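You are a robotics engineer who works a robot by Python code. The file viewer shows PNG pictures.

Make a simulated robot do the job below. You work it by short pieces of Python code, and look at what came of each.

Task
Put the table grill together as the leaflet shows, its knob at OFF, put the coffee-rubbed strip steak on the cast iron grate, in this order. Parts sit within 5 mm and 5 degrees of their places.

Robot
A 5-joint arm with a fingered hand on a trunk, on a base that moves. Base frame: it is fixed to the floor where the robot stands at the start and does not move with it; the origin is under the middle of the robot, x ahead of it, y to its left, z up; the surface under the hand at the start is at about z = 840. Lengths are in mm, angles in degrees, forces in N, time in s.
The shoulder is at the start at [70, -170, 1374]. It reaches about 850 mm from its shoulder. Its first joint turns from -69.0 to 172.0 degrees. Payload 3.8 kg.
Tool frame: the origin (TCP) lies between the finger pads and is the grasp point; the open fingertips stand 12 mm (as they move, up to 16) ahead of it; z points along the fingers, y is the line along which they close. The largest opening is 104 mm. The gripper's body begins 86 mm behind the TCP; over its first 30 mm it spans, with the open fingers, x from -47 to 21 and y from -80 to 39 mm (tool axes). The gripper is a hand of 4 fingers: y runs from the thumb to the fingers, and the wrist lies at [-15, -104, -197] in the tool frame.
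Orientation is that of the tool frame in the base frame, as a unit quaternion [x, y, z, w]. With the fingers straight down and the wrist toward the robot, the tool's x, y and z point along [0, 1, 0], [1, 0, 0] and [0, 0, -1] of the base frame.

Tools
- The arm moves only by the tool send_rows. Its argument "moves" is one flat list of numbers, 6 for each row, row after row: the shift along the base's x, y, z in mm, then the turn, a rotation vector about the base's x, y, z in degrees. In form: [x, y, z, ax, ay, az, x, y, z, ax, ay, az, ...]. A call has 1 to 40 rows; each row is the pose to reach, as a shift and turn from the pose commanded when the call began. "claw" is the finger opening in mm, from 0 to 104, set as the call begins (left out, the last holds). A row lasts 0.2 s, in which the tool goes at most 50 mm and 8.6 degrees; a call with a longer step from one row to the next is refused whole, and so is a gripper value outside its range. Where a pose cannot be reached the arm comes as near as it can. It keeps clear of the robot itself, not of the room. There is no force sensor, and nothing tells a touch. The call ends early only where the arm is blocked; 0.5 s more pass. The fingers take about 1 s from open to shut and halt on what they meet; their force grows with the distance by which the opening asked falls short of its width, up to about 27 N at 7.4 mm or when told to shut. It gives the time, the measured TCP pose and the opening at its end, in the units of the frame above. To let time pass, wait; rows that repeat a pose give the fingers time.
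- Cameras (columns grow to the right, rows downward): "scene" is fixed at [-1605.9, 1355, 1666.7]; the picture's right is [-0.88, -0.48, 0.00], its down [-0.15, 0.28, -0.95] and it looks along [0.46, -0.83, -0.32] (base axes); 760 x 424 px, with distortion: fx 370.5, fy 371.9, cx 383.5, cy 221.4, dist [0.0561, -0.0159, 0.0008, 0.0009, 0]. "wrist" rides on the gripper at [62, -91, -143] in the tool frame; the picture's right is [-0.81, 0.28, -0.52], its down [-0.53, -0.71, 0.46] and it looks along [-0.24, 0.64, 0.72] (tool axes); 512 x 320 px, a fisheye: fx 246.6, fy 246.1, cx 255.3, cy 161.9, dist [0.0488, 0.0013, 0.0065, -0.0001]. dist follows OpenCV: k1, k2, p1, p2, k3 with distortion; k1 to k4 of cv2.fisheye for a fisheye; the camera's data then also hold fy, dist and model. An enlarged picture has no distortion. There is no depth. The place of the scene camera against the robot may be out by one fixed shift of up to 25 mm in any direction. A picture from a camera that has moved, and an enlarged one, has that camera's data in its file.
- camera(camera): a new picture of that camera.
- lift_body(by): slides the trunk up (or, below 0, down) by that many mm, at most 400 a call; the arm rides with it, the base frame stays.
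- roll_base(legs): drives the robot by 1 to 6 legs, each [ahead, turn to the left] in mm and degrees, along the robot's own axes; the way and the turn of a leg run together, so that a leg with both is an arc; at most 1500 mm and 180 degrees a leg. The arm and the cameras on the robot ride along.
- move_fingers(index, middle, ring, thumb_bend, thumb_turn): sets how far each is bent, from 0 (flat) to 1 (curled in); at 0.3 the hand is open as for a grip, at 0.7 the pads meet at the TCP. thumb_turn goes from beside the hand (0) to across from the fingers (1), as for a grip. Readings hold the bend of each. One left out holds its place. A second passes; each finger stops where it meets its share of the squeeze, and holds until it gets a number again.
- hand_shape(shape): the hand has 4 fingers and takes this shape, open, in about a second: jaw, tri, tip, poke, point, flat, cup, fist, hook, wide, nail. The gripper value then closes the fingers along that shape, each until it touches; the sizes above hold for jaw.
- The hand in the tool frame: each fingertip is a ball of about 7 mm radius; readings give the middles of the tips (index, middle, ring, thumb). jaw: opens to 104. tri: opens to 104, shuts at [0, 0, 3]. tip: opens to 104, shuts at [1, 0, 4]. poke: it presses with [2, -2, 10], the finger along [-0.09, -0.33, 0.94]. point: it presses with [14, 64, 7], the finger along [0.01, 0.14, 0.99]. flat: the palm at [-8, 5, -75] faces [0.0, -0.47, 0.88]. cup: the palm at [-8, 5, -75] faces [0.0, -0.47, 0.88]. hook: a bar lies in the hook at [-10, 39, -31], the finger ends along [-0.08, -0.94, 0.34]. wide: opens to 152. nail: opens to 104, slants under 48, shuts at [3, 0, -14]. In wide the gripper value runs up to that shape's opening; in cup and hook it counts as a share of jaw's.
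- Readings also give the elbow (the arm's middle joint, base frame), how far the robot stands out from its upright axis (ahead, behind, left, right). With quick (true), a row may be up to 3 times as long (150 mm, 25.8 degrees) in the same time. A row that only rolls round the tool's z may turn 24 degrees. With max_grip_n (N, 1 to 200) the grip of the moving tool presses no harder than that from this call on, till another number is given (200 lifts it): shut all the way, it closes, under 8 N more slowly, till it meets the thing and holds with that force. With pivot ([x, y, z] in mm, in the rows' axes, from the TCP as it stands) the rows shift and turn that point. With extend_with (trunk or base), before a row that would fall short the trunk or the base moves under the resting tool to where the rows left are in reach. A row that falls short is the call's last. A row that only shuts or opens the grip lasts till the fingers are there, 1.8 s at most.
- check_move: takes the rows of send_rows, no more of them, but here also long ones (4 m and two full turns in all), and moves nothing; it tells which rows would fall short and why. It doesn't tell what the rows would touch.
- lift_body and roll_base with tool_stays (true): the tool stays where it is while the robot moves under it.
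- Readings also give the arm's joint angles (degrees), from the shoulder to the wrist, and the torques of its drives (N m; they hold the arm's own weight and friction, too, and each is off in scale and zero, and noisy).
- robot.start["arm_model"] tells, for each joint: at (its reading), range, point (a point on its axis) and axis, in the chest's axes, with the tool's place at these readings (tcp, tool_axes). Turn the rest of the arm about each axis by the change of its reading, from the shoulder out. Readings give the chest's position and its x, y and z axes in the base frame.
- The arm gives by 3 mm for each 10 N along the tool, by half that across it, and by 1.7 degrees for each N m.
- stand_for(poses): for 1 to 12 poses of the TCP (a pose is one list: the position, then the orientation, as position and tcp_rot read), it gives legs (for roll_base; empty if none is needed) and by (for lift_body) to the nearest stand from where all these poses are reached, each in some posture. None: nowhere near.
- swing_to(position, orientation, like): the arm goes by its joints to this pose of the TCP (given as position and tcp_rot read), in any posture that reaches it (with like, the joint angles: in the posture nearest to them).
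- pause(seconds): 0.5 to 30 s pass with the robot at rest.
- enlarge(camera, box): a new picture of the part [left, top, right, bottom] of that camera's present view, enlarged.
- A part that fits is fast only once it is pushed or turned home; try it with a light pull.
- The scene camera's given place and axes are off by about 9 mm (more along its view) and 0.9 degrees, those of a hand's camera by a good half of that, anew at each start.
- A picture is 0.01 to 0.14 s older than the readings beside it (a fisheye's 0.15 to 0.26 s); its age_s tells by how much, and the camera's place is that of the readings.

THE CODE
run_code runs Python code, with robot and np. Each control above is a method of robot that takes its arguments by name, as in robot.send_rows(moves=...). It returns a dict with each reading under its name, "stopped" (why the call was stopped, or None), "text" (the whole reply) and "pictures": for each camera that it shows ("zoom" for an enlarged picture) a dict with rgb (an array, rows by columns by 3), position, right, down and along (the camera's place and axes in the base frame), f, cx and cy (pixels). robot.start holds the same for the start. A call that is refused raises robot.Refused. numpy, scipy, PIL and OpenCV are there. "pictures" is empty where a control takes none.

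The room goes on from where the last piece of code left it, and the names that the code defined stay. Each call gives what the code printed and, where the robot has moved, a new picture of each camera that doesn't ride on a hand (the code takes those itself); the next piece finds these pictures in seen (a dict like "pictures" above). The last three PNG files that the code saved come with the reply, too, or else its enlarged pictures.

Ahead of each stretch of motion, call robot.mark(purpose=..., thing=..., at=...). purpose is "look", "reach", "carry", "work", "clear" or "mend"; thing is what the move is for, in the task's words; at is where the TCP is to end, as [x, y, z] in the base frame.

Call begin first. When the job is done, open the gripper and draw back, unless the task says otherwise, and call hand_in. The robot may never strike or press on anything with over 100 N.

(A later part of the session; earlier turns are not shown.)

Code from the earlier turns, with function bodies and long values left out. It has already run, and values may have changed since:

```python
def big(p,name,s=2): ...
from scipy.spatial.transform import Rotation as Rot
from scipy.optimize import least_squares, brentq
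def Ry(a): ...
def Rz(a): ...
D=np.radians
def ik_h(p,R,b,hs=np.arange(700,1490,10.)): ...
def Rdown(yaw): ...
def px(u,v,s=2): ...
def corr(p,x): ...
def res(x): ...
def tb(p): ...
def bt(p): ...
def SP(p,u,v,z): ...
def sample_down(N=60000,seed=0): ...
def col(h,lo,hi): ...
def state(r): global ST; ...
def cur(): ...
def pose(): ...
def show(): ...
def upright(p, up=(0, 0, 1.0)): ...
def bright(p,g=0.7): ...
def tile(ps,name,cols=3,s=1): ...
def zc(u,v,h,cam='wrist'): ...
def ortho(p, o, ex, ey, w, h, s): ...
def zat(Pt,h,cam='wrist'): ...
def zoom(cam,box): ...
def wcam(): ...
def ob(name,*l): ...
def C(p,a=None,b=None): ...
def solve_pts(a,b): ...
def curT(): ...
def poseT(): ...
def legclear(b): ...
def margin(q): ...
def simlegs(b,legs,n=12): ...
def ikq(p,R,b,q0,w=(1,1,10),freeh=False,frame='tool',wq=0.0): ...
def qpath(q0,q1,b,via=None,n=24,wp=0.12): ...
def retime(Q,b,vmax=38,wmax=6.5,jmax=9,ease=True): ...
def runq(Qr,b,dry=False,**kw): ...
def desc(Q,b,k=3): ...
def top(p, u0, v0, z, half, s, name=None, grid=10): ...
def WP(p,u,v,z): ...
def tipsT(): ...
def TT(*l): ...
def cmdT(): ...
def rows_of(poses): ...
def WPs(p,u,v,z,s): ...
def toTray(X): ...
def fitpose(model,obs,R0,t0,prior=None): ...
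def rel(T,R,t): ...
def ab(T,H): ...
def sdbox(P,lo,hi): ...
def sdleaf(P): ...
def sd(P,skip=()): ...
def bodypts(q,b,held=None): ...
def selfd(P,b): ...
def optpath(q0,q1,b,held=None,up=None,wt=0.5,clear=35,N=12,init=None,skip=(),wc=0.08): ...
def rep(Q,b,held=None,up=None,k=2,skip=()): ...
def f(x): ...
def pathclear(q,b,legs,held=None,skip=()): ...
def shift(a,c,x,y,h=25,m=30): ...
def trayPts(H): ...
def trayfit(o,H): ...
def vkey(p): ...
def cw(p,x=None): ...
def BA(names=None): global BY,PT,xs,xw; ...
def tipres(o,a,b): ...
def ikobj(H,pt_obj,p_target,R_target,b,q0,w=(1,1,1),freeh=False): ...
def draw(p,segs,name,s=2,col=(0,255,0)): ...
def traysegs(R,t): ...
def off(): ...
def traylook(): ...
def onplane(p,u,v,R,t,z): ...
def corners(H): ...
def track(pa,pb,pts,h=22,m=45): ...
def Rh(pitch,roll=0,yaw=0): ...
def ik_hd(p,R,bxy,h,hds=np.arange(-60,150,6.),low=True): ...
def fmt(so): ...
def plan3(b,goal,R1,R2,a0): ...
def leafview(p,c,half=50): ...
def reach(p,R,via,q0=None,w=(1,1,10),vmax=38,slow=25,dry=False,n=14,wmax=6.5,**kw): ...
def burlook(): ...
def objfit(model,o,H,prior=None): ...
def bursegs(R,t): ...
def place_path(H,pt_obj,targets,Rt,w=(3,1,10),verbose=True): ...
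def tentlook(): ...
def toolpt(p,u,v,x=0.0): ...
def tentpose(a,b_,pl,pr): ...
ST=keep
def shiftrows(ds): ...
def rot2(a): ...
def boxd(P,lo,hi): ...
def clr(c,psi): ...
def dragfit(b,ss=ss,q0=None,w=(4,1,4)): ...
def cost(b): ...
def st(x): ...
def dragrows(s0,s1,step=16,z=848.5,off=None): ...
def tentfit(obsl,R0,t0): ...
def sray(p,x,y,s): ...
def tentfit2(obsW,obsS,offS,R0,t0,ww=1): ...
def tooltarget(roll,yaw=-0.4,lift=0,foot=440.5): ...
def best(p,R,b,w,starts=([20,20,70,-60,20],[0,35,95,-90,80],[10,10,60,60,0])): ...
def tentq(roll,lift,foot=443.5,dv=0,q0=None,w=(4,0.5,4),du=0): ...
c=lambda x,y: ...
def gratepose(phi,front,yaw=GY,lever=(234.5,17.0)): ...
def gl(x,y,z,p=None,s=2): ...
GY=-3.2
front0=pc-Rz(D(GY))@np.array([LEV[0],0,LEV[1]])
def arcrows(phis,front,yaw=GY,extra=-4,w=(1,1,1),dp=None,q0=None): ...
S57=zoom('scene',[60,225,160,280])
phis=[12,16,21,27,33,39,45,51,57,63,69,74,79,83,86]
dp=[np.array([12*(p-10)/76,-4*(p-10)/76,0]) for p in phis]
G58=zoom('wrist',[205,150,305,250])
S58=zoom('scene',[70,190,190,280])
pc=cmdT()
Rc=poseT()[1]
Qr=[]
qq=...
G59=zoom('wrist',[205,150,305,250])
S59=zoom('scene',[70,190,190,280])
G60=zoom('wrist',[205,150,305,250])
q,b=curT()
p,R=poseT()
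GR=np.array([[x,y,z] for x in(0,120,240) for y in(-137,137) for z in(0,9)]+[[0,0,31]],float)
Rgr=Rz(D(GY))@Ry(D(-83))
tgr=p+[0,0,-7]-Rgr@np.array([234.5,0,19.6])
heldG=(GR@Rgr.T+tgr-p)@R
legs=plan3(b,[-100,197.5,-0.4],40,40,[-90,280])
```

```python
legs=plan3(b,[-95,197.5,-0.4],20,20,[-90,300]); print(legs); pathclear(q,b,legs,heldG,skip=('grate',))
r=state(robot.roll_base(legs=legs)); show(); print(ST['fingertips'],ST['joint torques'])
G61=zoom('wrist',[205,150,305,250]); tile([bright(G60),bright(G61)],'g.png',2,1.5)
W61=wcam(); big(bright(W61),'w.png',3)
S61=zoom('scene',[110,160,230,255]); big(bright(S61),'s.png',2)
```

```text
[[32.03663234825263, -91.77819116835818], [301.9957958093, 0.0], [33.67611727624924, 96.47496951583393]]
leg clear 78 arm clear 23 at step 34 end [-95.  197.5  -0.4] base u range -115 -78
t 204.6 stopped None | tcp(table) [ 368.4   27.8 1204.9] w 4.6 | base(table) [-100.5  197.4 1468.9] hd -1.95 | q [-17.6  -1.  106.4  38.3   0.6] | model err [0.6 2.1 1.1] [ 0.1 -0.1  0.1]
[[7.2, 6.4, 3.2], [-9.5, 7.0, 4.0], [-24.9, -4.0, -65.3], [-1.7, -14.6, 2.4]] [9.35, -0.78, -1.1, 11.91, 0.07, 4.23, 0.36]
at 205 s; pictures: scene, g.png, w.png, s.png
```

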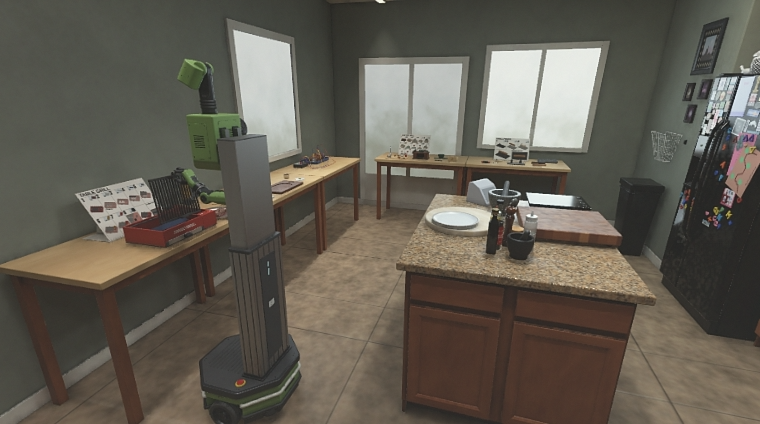

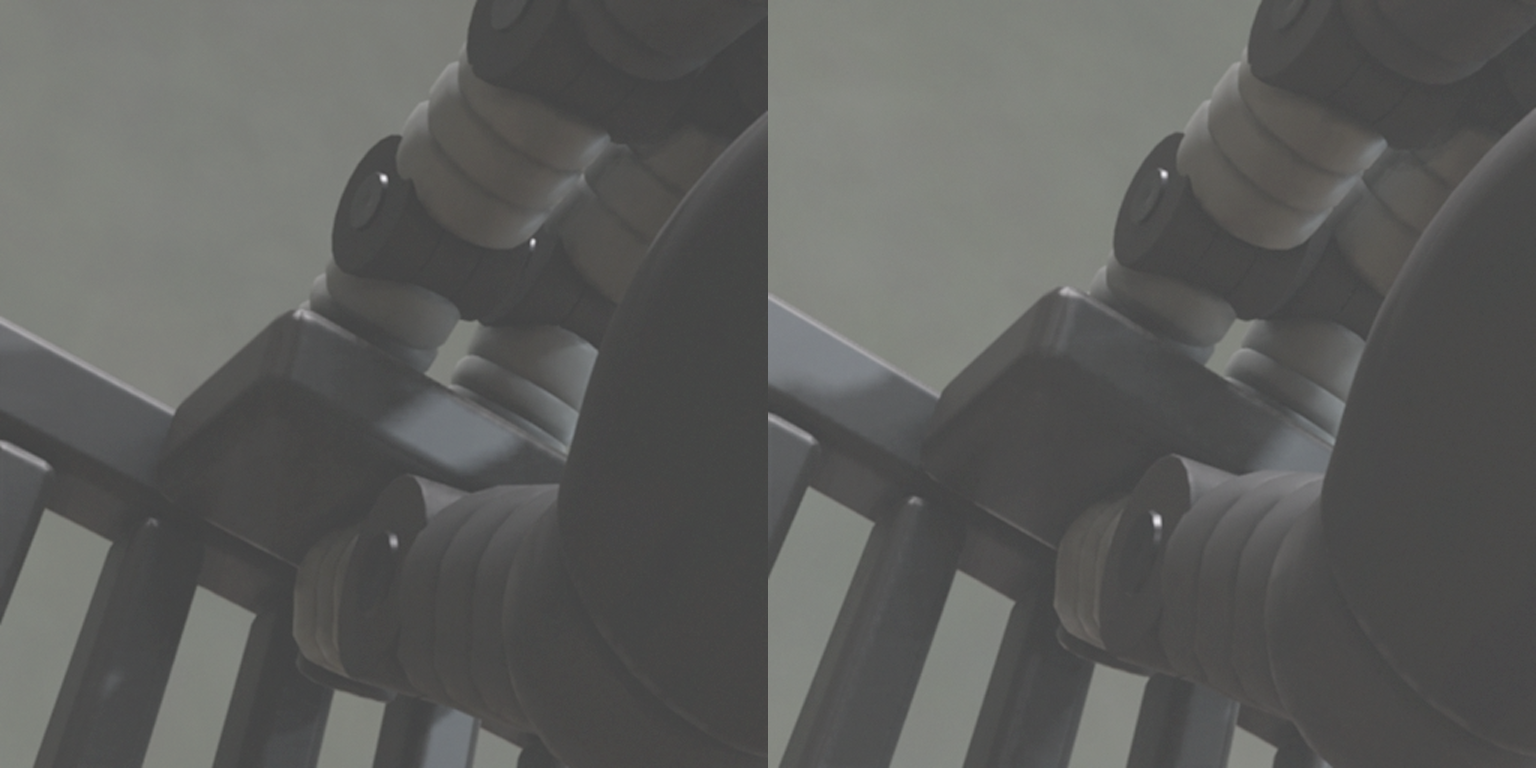

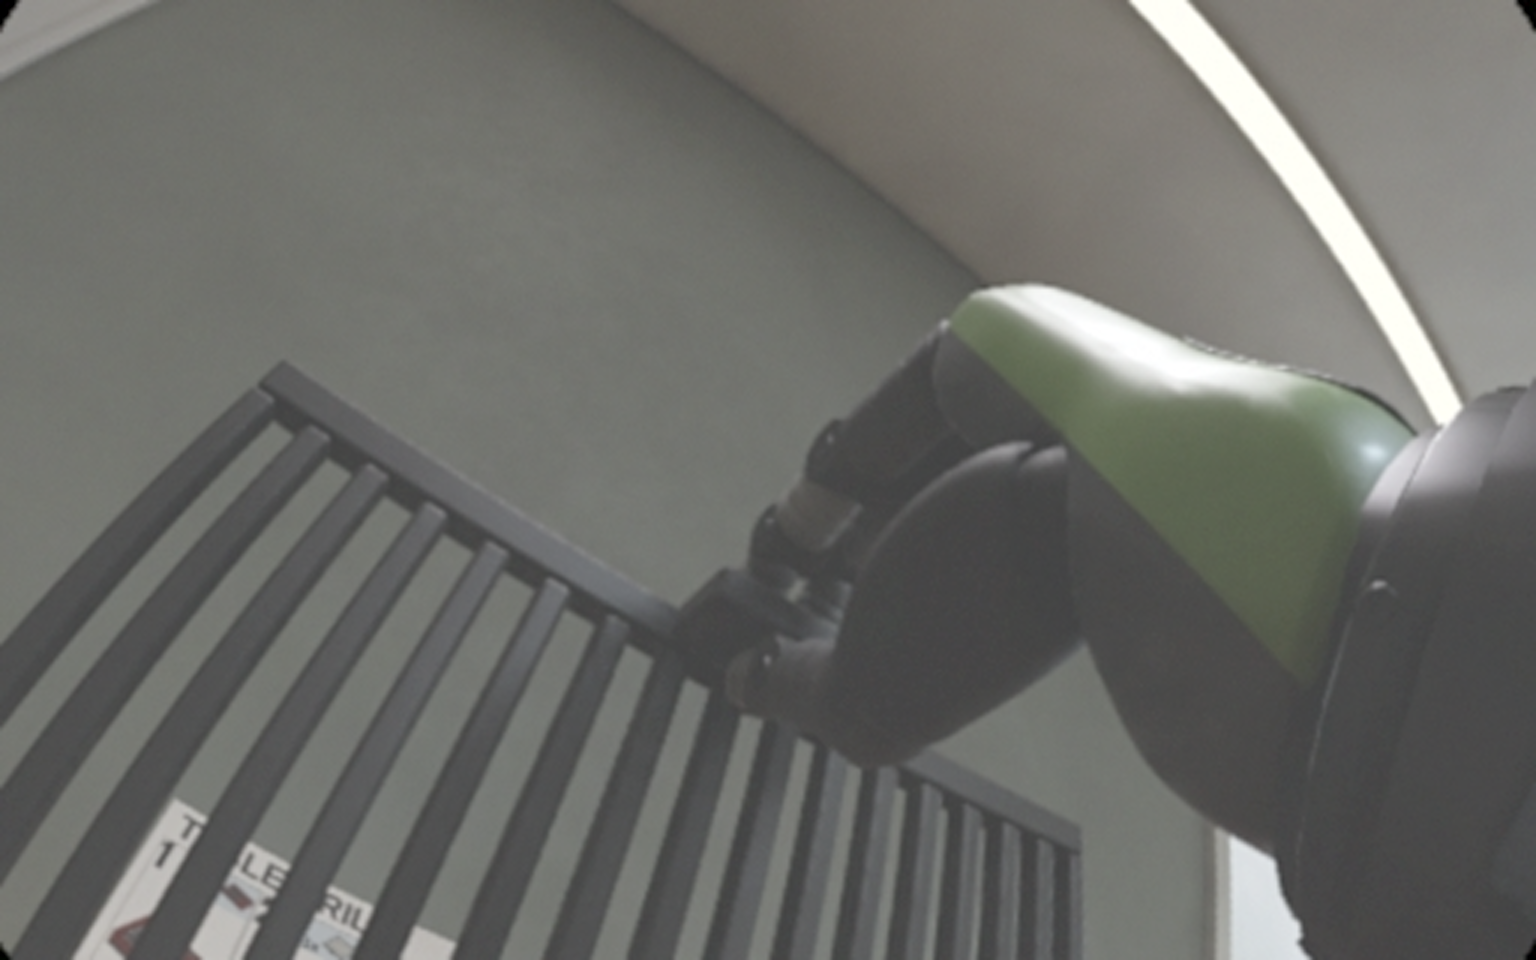

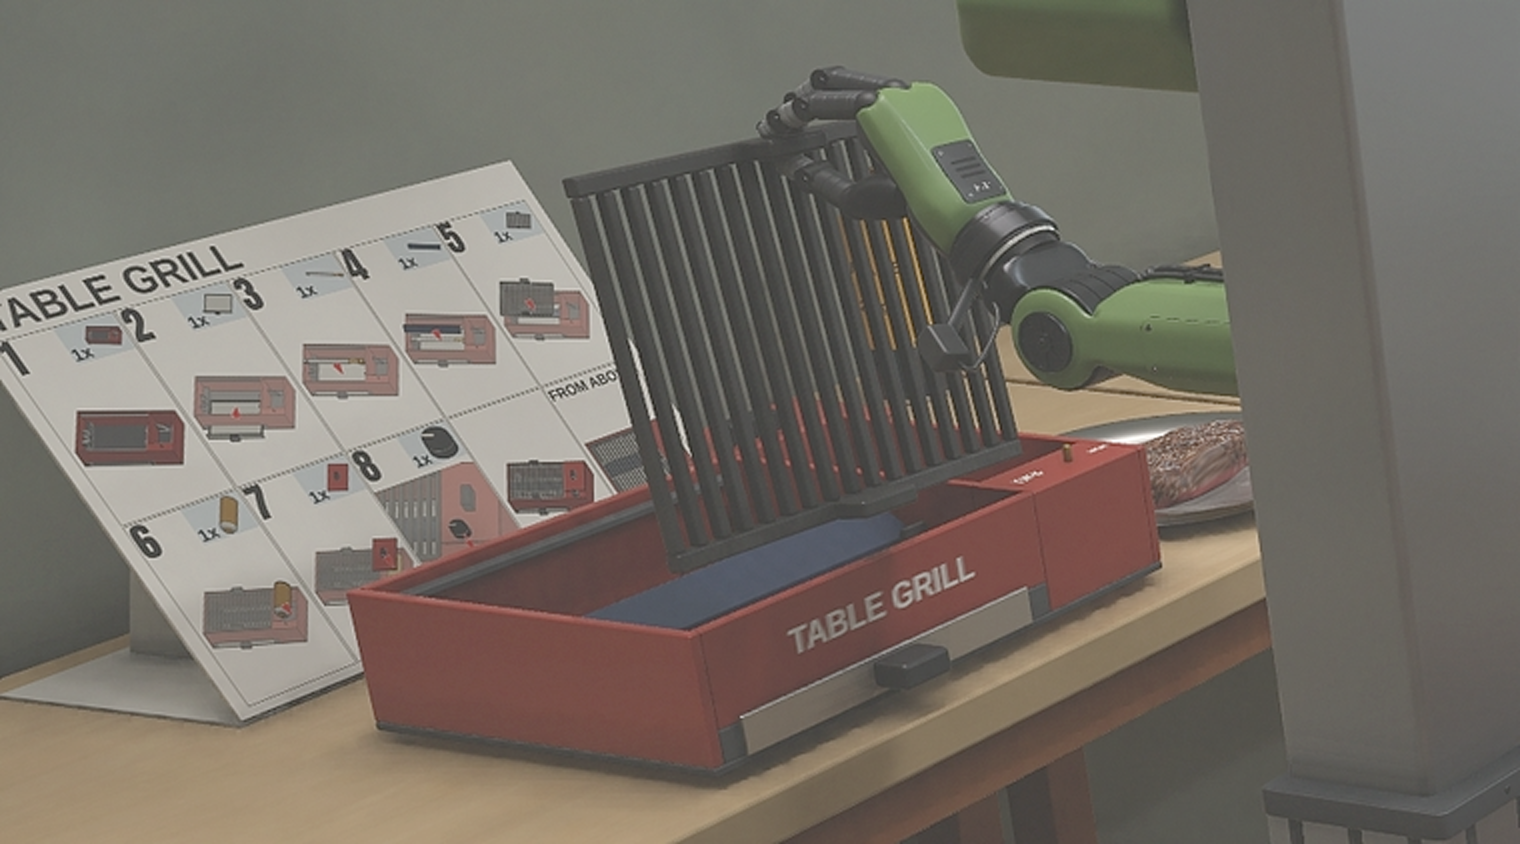

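```python
G61a=zoom('wrist',[60,100,130,170]); G61b=zoom('wrist',[310,250,380,320]); G61c=zoom('wrist',[0,220,100,320]); tile([bright(G61a),bright(G61b),bright(G61c)],'g.png',3,1)
S61b=zoom('scene',[150,190,210,240]); big(bright(S61b,0.55),'s.png',2)
def genfit(obs,R0,t0,prior=0.01):
    "obs: (pic,x,y,scale,model point,weight,offset)"
    rays=[(sray(p,x,y,s)[0]+np.array(o),sray(p,x,y,s)[1],np.array(P,float),w) for p,x,y,s,P,w,o in obs]
    def f(x):
        R=Rot.from_rotvec(x[:3]).as_matrix()@R0; r=[]
        for o,d,P,w in rays:
            e=R@P+x[3:]-o; r+=list((e-d*(e@d))*w)
        return np.r_[r,(x[3:]-t0)*prior,x[:3]*prior*57]
    s=least_squares(f,np.r_[0,0,0,t0]); R=Rot.from_rotvec(s.x[:3]).as_matrix()@R0; t=s.x[3:]; H=rel(poseT(),R,t)
    print('res',np.round(np.linalg.norm(s.fun[:-6].reshape(-1,3),axis=1),1),'pos',t,'ZYX',Rot.from_matrix(R).as_euler('ZYX',degrees=True),'| in tool',Rot.from_matrix(Rdown(0)@H[0]).as_euler('ZYX',degrees=True),Rdown(0)@H[1]); return H
```

```text
at 205 s; pictures: g.png, s.png
```

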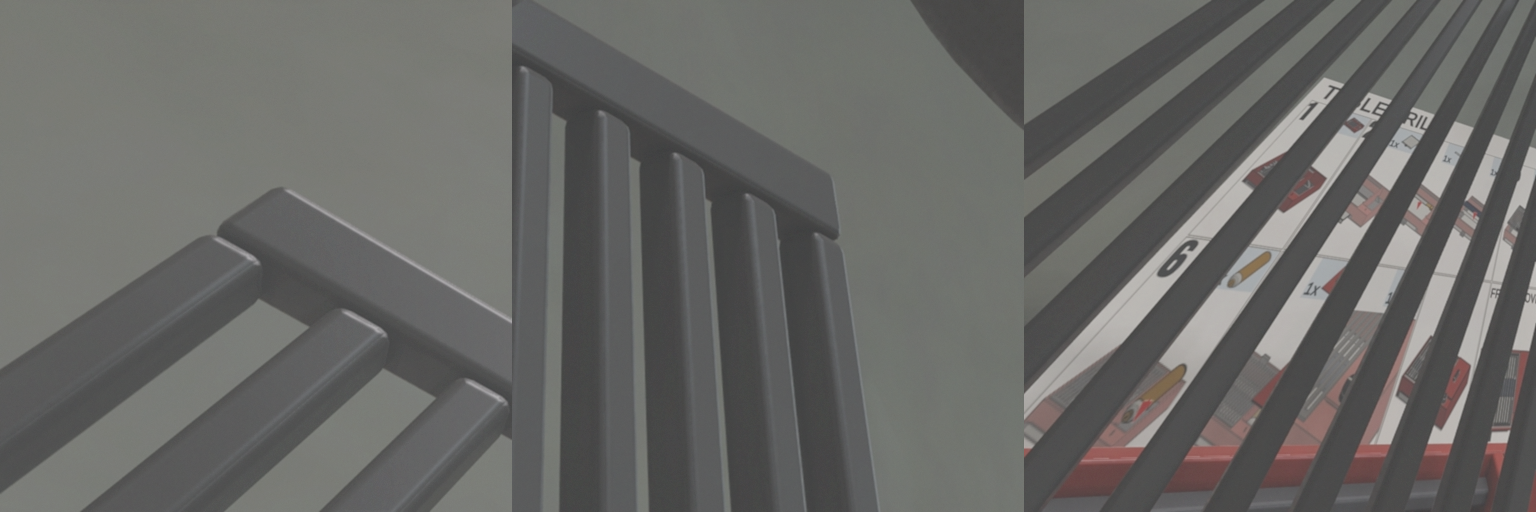

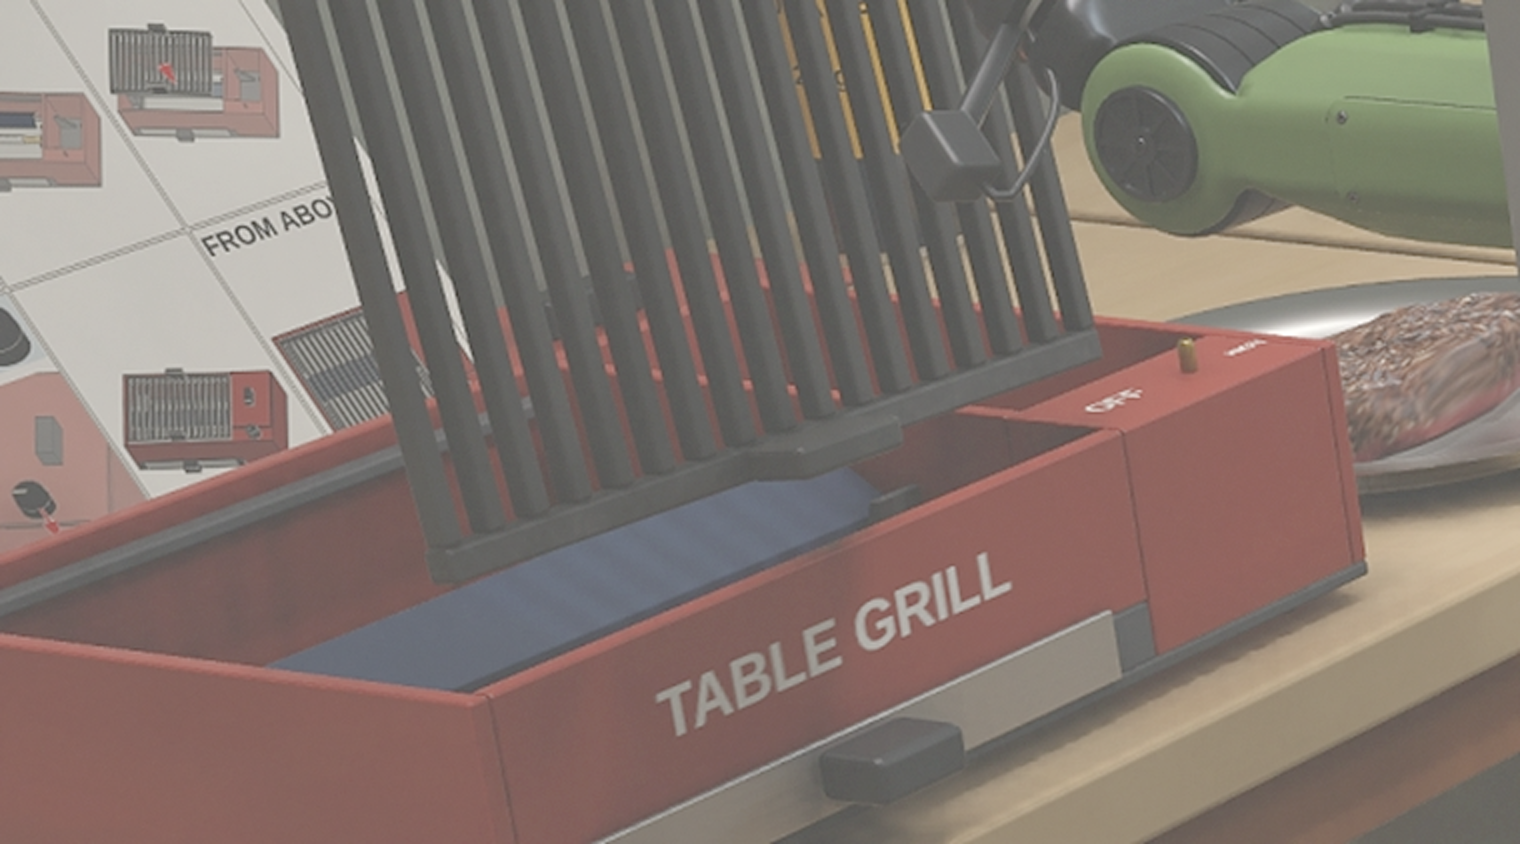

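```python
Z3=np.zeros(3); GW=137.0; GL=240.4
obsW=[(G61a,280,185,1,[GL,GW,9],1,Z3),(G61a,216,229,1,[GL-11,GW,9],1,Z3),(G61b,835-512,174,1,[GL,-GW,9],1,Z3),(G61b,840-512,239,1,[GL-11,-GW,9],1,Z3),
      (G61,1061-768,283,1.5,[GL-0.5,22,31],0.7,Z3),(G61,1038-768,354,1.5,[GL-10.5,22,31],0.7,Z3)]
p,R=poseT(); R0=Rz(D(0))@Ry(D(-83)); t0=p+[0,0,-5]-R0@np.array([234.5,0,19.6])
Hg=genfit(obsW,R0,t0); R_,t_=ab(poseT(),Hg)
o,d=sray(S61,562,179,2); e=R_@[GL,GW,0]+t_-o; oS=e-d*(e@d); print('scene offset by grate corner',oS)
obsS=[(S61b,431,580,2,[0,GW,0],0.7,oS),(S61b,1101,354,2,[0,-GW,9],0.7,oS),(S61b,803,480,2,[0.5,22,31],0.5,oS),(S61,562,179,2,[GL,GW,0],0.7,oS)]
Hg=genfit(obsW+obsS,R_,t_); R_,t_=ab(poseT(),Hg); print('bottom corners',R_@[0,GW,0]+t_,R_@[0,-GW,0]+t_,'lug',R_@[GL-5.5,0,20]+t_)
print('back rim inner',WPs(G61c,1100-1024,461,940.4,1),WPs(G61c,1490-1024,456,940.4,1),'outer',WPs(G61c,1100-1024,448,940.4,1),WPs(G61c,1490-1024,445,940.4,1))
for (x,y) in ((482,701),(1335,344),(1122,432)):
    o,d=sray(S61b,x,y,2); o=o+oS; print(o+d*(940.4-o[2])/d[2])
```

```text
res [0.2 0.4 0.6 0.8 0.2 0.5] pos [342.4  30.2 966.9] ZYX [ -6.7 -78.5   5.1] | in tool [ 0.4 11.5  0.3] [-237.9   -4.3   26.2]
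scene offset by grate corner [-2.2 -1.2 -4.4]
res [0.5 0.4 0.2 0.7 0.8 1.4 0.9 0.6 1.1 0.8] pos [358.9  31.  964.8] ZYX [-11.1 -82.5   9.3] | in tool [0.2 7.4 0.1] [-240.1   -2.9    9.7]
bottom corners [363.5 167.9 967.7] [ 354.4 -105.9  962. ] lug [ 369.    25.8 1200.3]
back rim inner [590.3 120.6 940.4] [588.3 -95.8 940.4] outer [597.6 124.9 940.4] [597.1 -98.  940.4]
[327.4 192.4 940.4]
[ 324.5 -197.1  940.4]
[326.2 -88.4 940.4]
at 205 s; pictures: none, as the robot has not moved
```

```python
a=zoom('scene',[158,212,172,226]); b_=zoom('scene',[149,168,163,182]); 
tile([bright(a,0.5),bright(b_,0.5)],'g.png',2,1.7)
c=dict(S57); c['rgb']=np.asarray(S57['rgb'])[320:390,310:400]; d=dict(S57); d['rgb']=np.asarray(S57['rgb'])[225:295,65:155]
tile([bright(c,0.5),bright(d,0.5)],'h.png',2,8)
G61d=zoom('wrist',[75,270,125,320]); big(bright(G61d),'k.png',1.5)
```

```text
at 205 s; pictures: h.png, k.png
```

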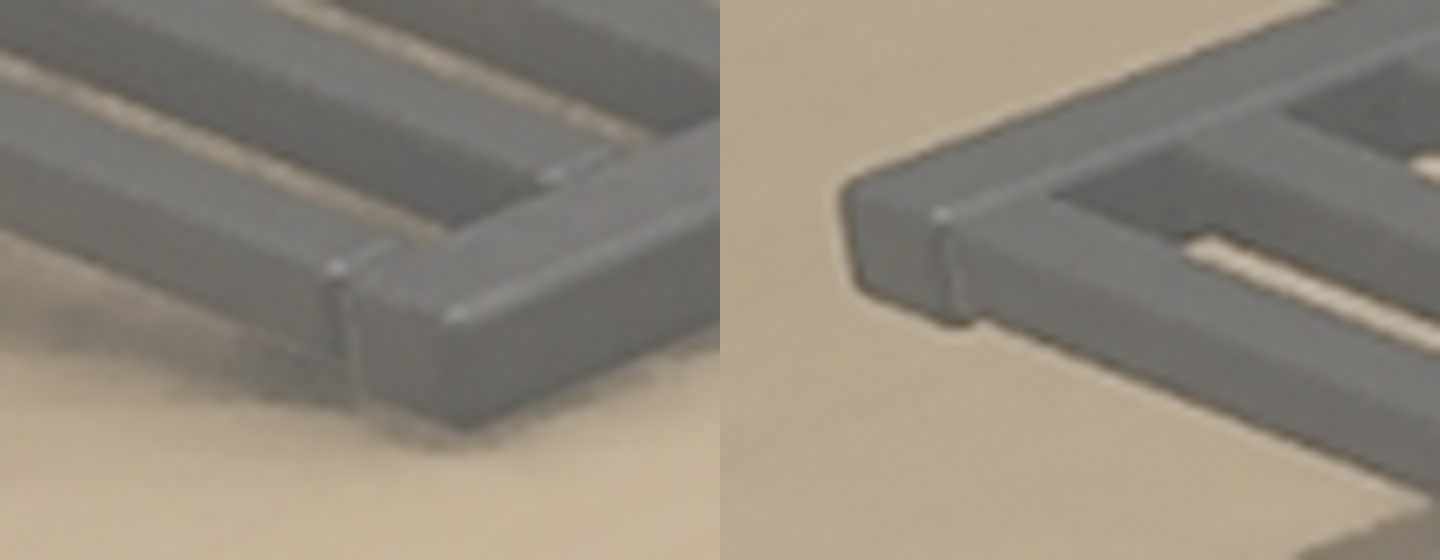

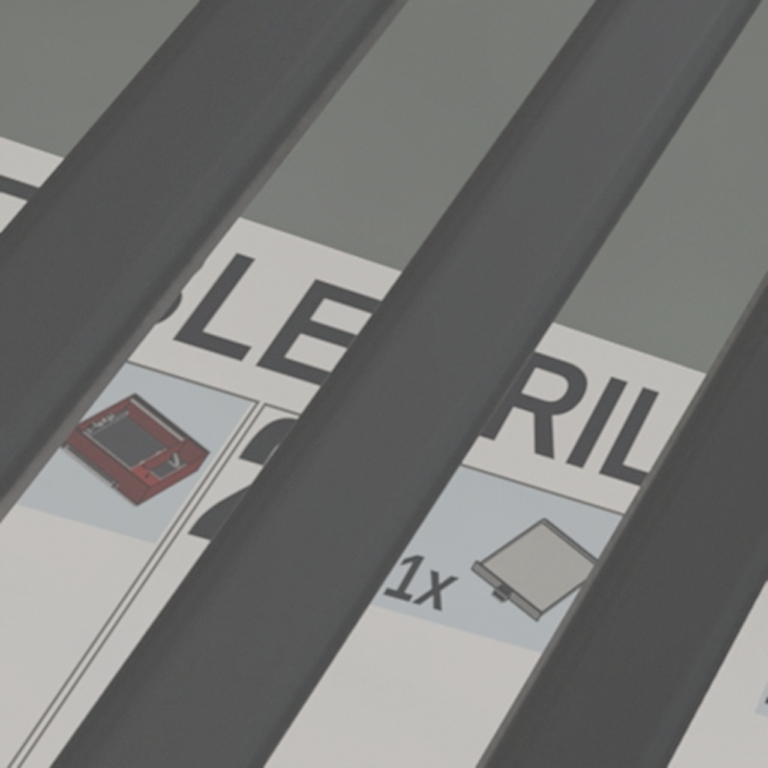

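```python
r=state(robot.roll_base(legs=[[0,2.1]])); show()
def gq(targets,phis,yaw=-0.4,pt=(0,0,0),w=(2,2,2),off=None,roll=0):
    q,b=curT(); o=poseT()[0]-cmdT() if off is None else off; Qr=[]
    for tg,ph in zip(targets,phis):
        q,_,e,a=ikobj(Hg,pt,np.array(tg,float)-o,Rz(D(yaw))@Ry(D(-ph))@Rz(D(roll)),b,q,w=w); Qr.append(q)
    print('offset',o,'last',q,e,a); return Qr,b
R_,t_=ab(poseT(),Hg); print(t_,Rot.from_matrix(R_).as_euler('ZYX',degrees=True))
Qr,b=gq([[354,43,965],[343,42,964],[333,42,960],[329,42,951],[329,42,942],[329,42,937],[329,42,937]],[82.5]*7); runq(Qr,b)
S62=zoom('scene',[150,205,210,240]); big(bright(S62,0.55),'s.png',2)
G62a=zoom('wrist',[60,100,130,170]); G62b=zoom('wrist',[310,250,380,320]); G62=zoom('wrist',[205,150,305,250]); G62c=zoom('wrist',[0,200,120,320]); tile([bright(G62a),bright(G62b),bright(G62),bright(G62c)],'g.png',2,1.5)
```

```text
t 205.3 stopped None | tcp(table) [ 373.3   45.2 1205.4] w 4.5 | base(table) [-101.2  197.5 1469.2] hd 0.19 | q [-17.6  -0.9 106.4  38.3   0.6] | model err [0.9 2.4 0.9] [-0.1 -0.   0.1]
[364.1  48.2 965.3] [ -9.5 -82.6   9.8]
offset [ 0.9 -0.9 -0.4] last [-22.9  -0.6 104.3  45.4  -0.7] [-0.  0.  0.] [-0.2 -0.   0. ]
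t 207.2 stopped None | tcp(table) [ 340.4   42.6 1177.5] w 4.0 | base(table) [-102.3  196.1 1468.5] hd 0.19 | q [-22.5  -0.6 104.3  44.9  -0.2] | model err [-1.   1.8 -0.2] [-0.1 -0.1 -0. ]
at 207 s; pictures: scene, s.png, g.png
```

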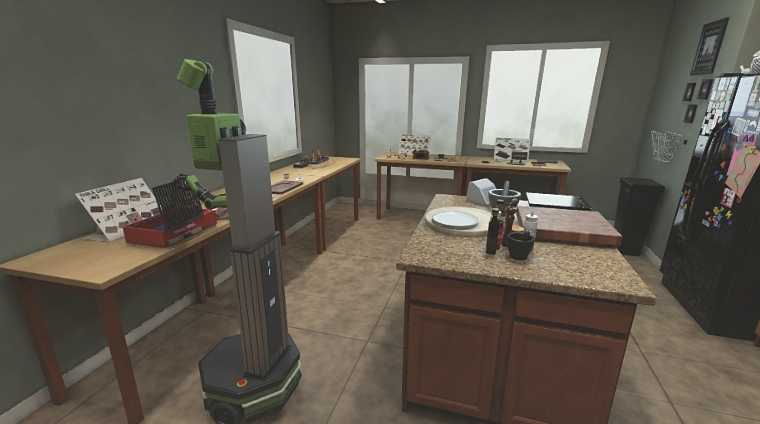

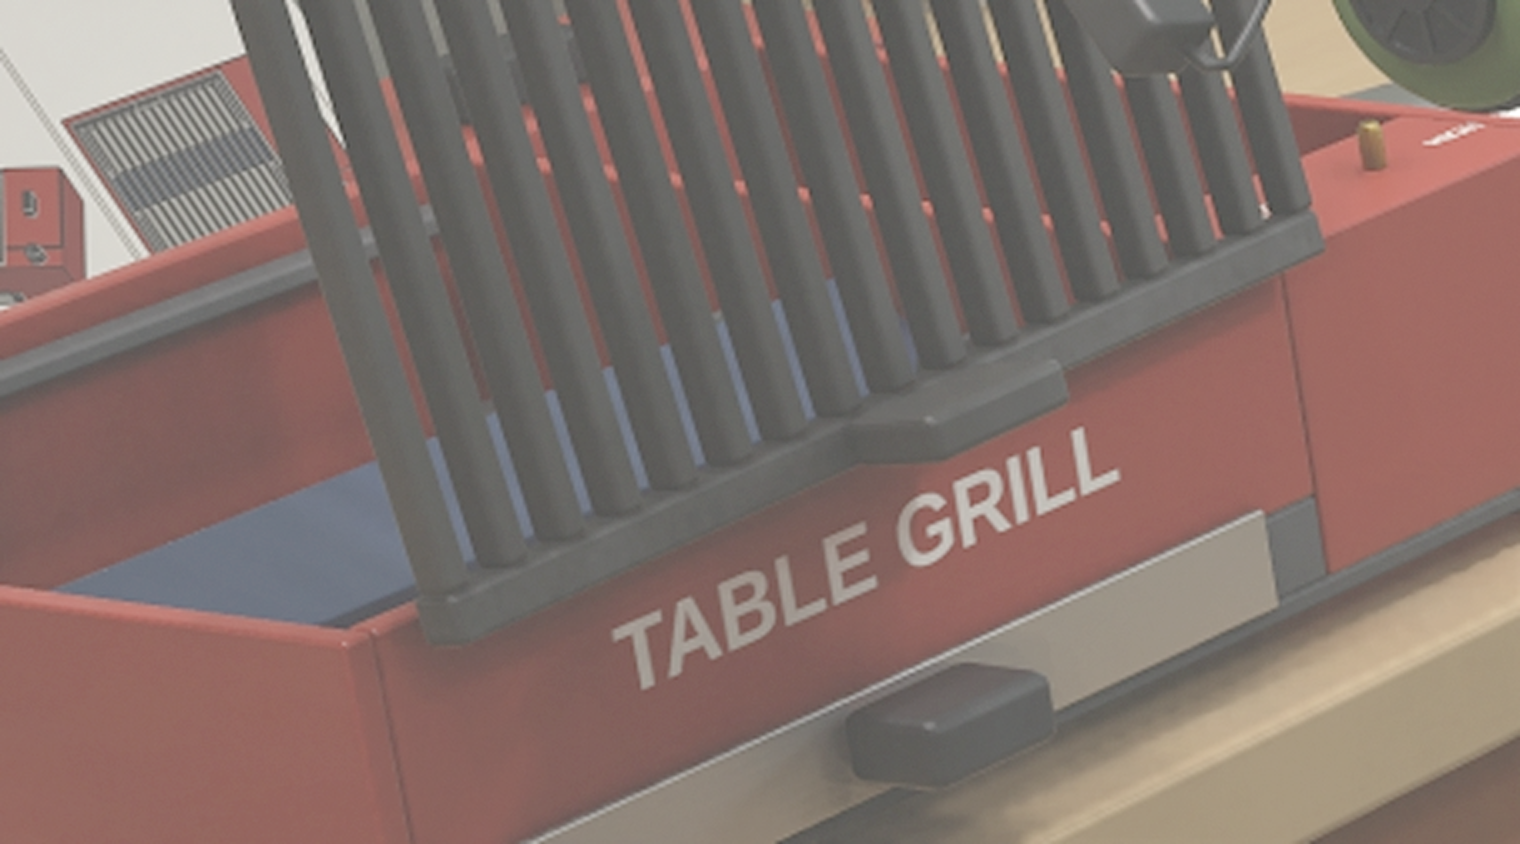

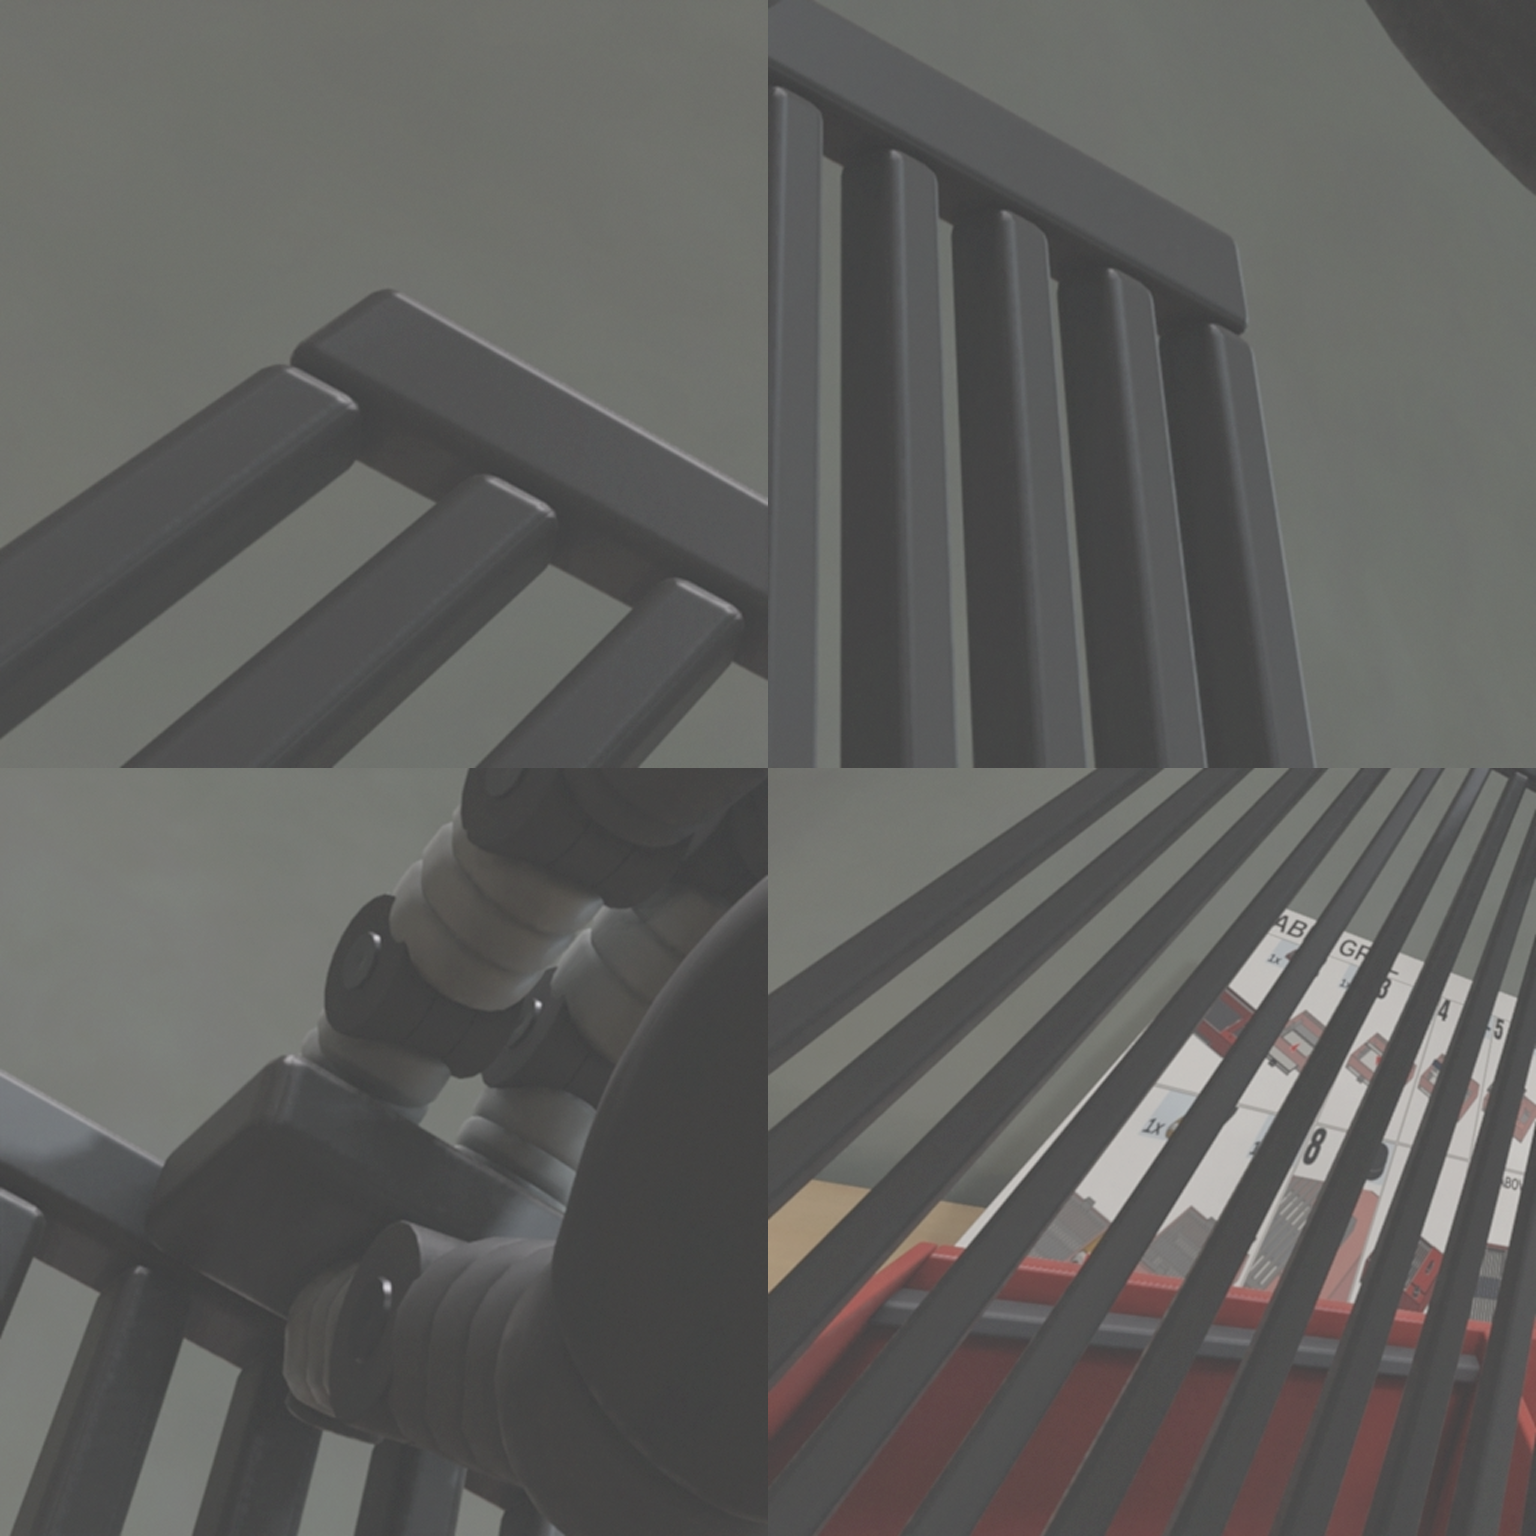

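```python
print('back inner corners',WPs(G62c,932-768,1258-768,940.4,1.5),WPs(G62c,1487-768,1336-768,940.4,1.5),'outer left',WPs(G62c,922-768,1244-768,940.4,1.5))
o,d=sray(S62,347,644,2); e=np.array([341.5,186.9,940.0])-o; oB=e-d*(e@d); print('scene offset by body',oB)
obsW=[(G62a,384,285,1.5,[GL,GW,9],1,Z3),(G62a,287,358,1.5,[GL-11,GW,9],1,Z3),(G62b,1237-768,238,1.5,[GL,-GW,9],1,Z3),(G62b,1248-768,334,1.5,[GL-11,-GW,9],1,Z3),
      (G62,286,1052-768,1.5,[GL-0.5,22,31],0.7,Z3),(G62,263,1122-768,1.5,[GL-10.5,22,31],0.7,Z3)]
obsS=[(S62,424,641,2,[0,GW,0],0.7,oB),(S62,461,646,2,[0,GW,9],0.7,oB),(S62,1325,249,2,[0,-GW,9],0.7,oB),(S62,940,462,2,[0.5,22,31],0.5,oB),(S62,1069,402,2,[0.5,-22,31],0.5,oB)]
R_,t_=ab(poseT(),Hg)
Hg=genfit(obsW+obsS,R_,t_); R_,t_=ab(poseT(),Hg); print('bottom corners',R_@[0,GW,0]+t_,R_@[0,-GW,0]+t_,'lug',R_@[GL-5.5,0,20]+t_,'top corners',R_@[GL,GW,0]+t_,R_@[GL,-GW,0]+t_)
for (x,y,v_) in ((424,641,178),(1325,249,-96)):
    o,d=sray(S62,x,y,2); o=o+oB; print('ray at v',o+d*(v_-o[1])/d[1])
```

```text
back inner corners [585.  175.9 940.4] [ 583.4 -101.4  940.4] outer left [593.4 184.4 940.4]
scene offset by body [ 0.   0.1 -0.1]
res [1.6 1.4 1.4 1.4 0.5 1.3 2.1 1.1 1.4 1.7 0.8] pos [331.2  39.2 937.8] ZYX [  8.9 -82.6  -8.7] | in tool [1.7 6.9 0.4] [-239.7   -5.5    7.5]
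bottom corners [330.6 176.2 935.1] [331.8 -97.7 940.4] lug [ 341.2   43.8 1173.3] top corners [ 361.1  181.  1173.5] [ 362.4  -93.  1178.8]
ray at v [329.8 178.  938.8]
ray at v [322.  -96.  944.2]
at 207 s; pictures: none, as the robot has not moved
```

```python
KK=np.array([340.4,41,940.4])
def org(phi,d): return KK-Rz(D(-0.4))@Ry(D(-phi))@np.array([d,0,0])
T_=[[333,40.3,935],[337,40.8,934.4],org(82,6),org(79,6),org(75,6),org(70,6),org(66,5.8),org(64,5.7)]
Qr,b=gq(T_,[82.5,82.5,82,79,75,70,66,64]); runq(Qr,b); print(ST['fingertips'],ST['joint torques'])
def glook(n):
    S=zoom('scene',[150,205,210,240]); big(bright(S,0.55),'s.png',2)
    a=zoom('wrist',[60,100,130,170]); b_=zoom('wrist',[310,250,380,320]); c=zoom('wrist',[205,150,305,250]); d=zoom('wrist',[0,170,150,320]); tile([bright(a),bright(b_),bright(c),bright(d)],'g.png',2,1.5)
    globals().update({'S%d'%n:S,'G%da'%n:a,'G%db'%n:b_,'G%d'%n:c,'G%dc'%n:d})
glook(63)
```

```text
offset [ 2.1 -3.2 -0.3] last [-13.9  -1.2 108.5  13.3  -0.7] [-0.  0.  0.] [-0.9 -0.   1. ]
8 rows: would fall short: row 1, 2, 3, 4, 5, 6, 7, 8 (row 1: the arm would meet the robot's body; short by 4.0 mm and 0.0 degrees; another posture of the arm reaches the last pose; with extend_with the robot looks for a place from which the rows are in reach)
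[[8.6, 6.2, 3.6], [-10.0, 7.4, 3.9], [-24.9, -4.0, -65.3], [-0.8, -15.1, 2.2]] [7.18, -0.56, -1.05, 11.52, 0.03, 4.31, 0.32]
at 207 s; pictures: scene, s.png, g.png
```

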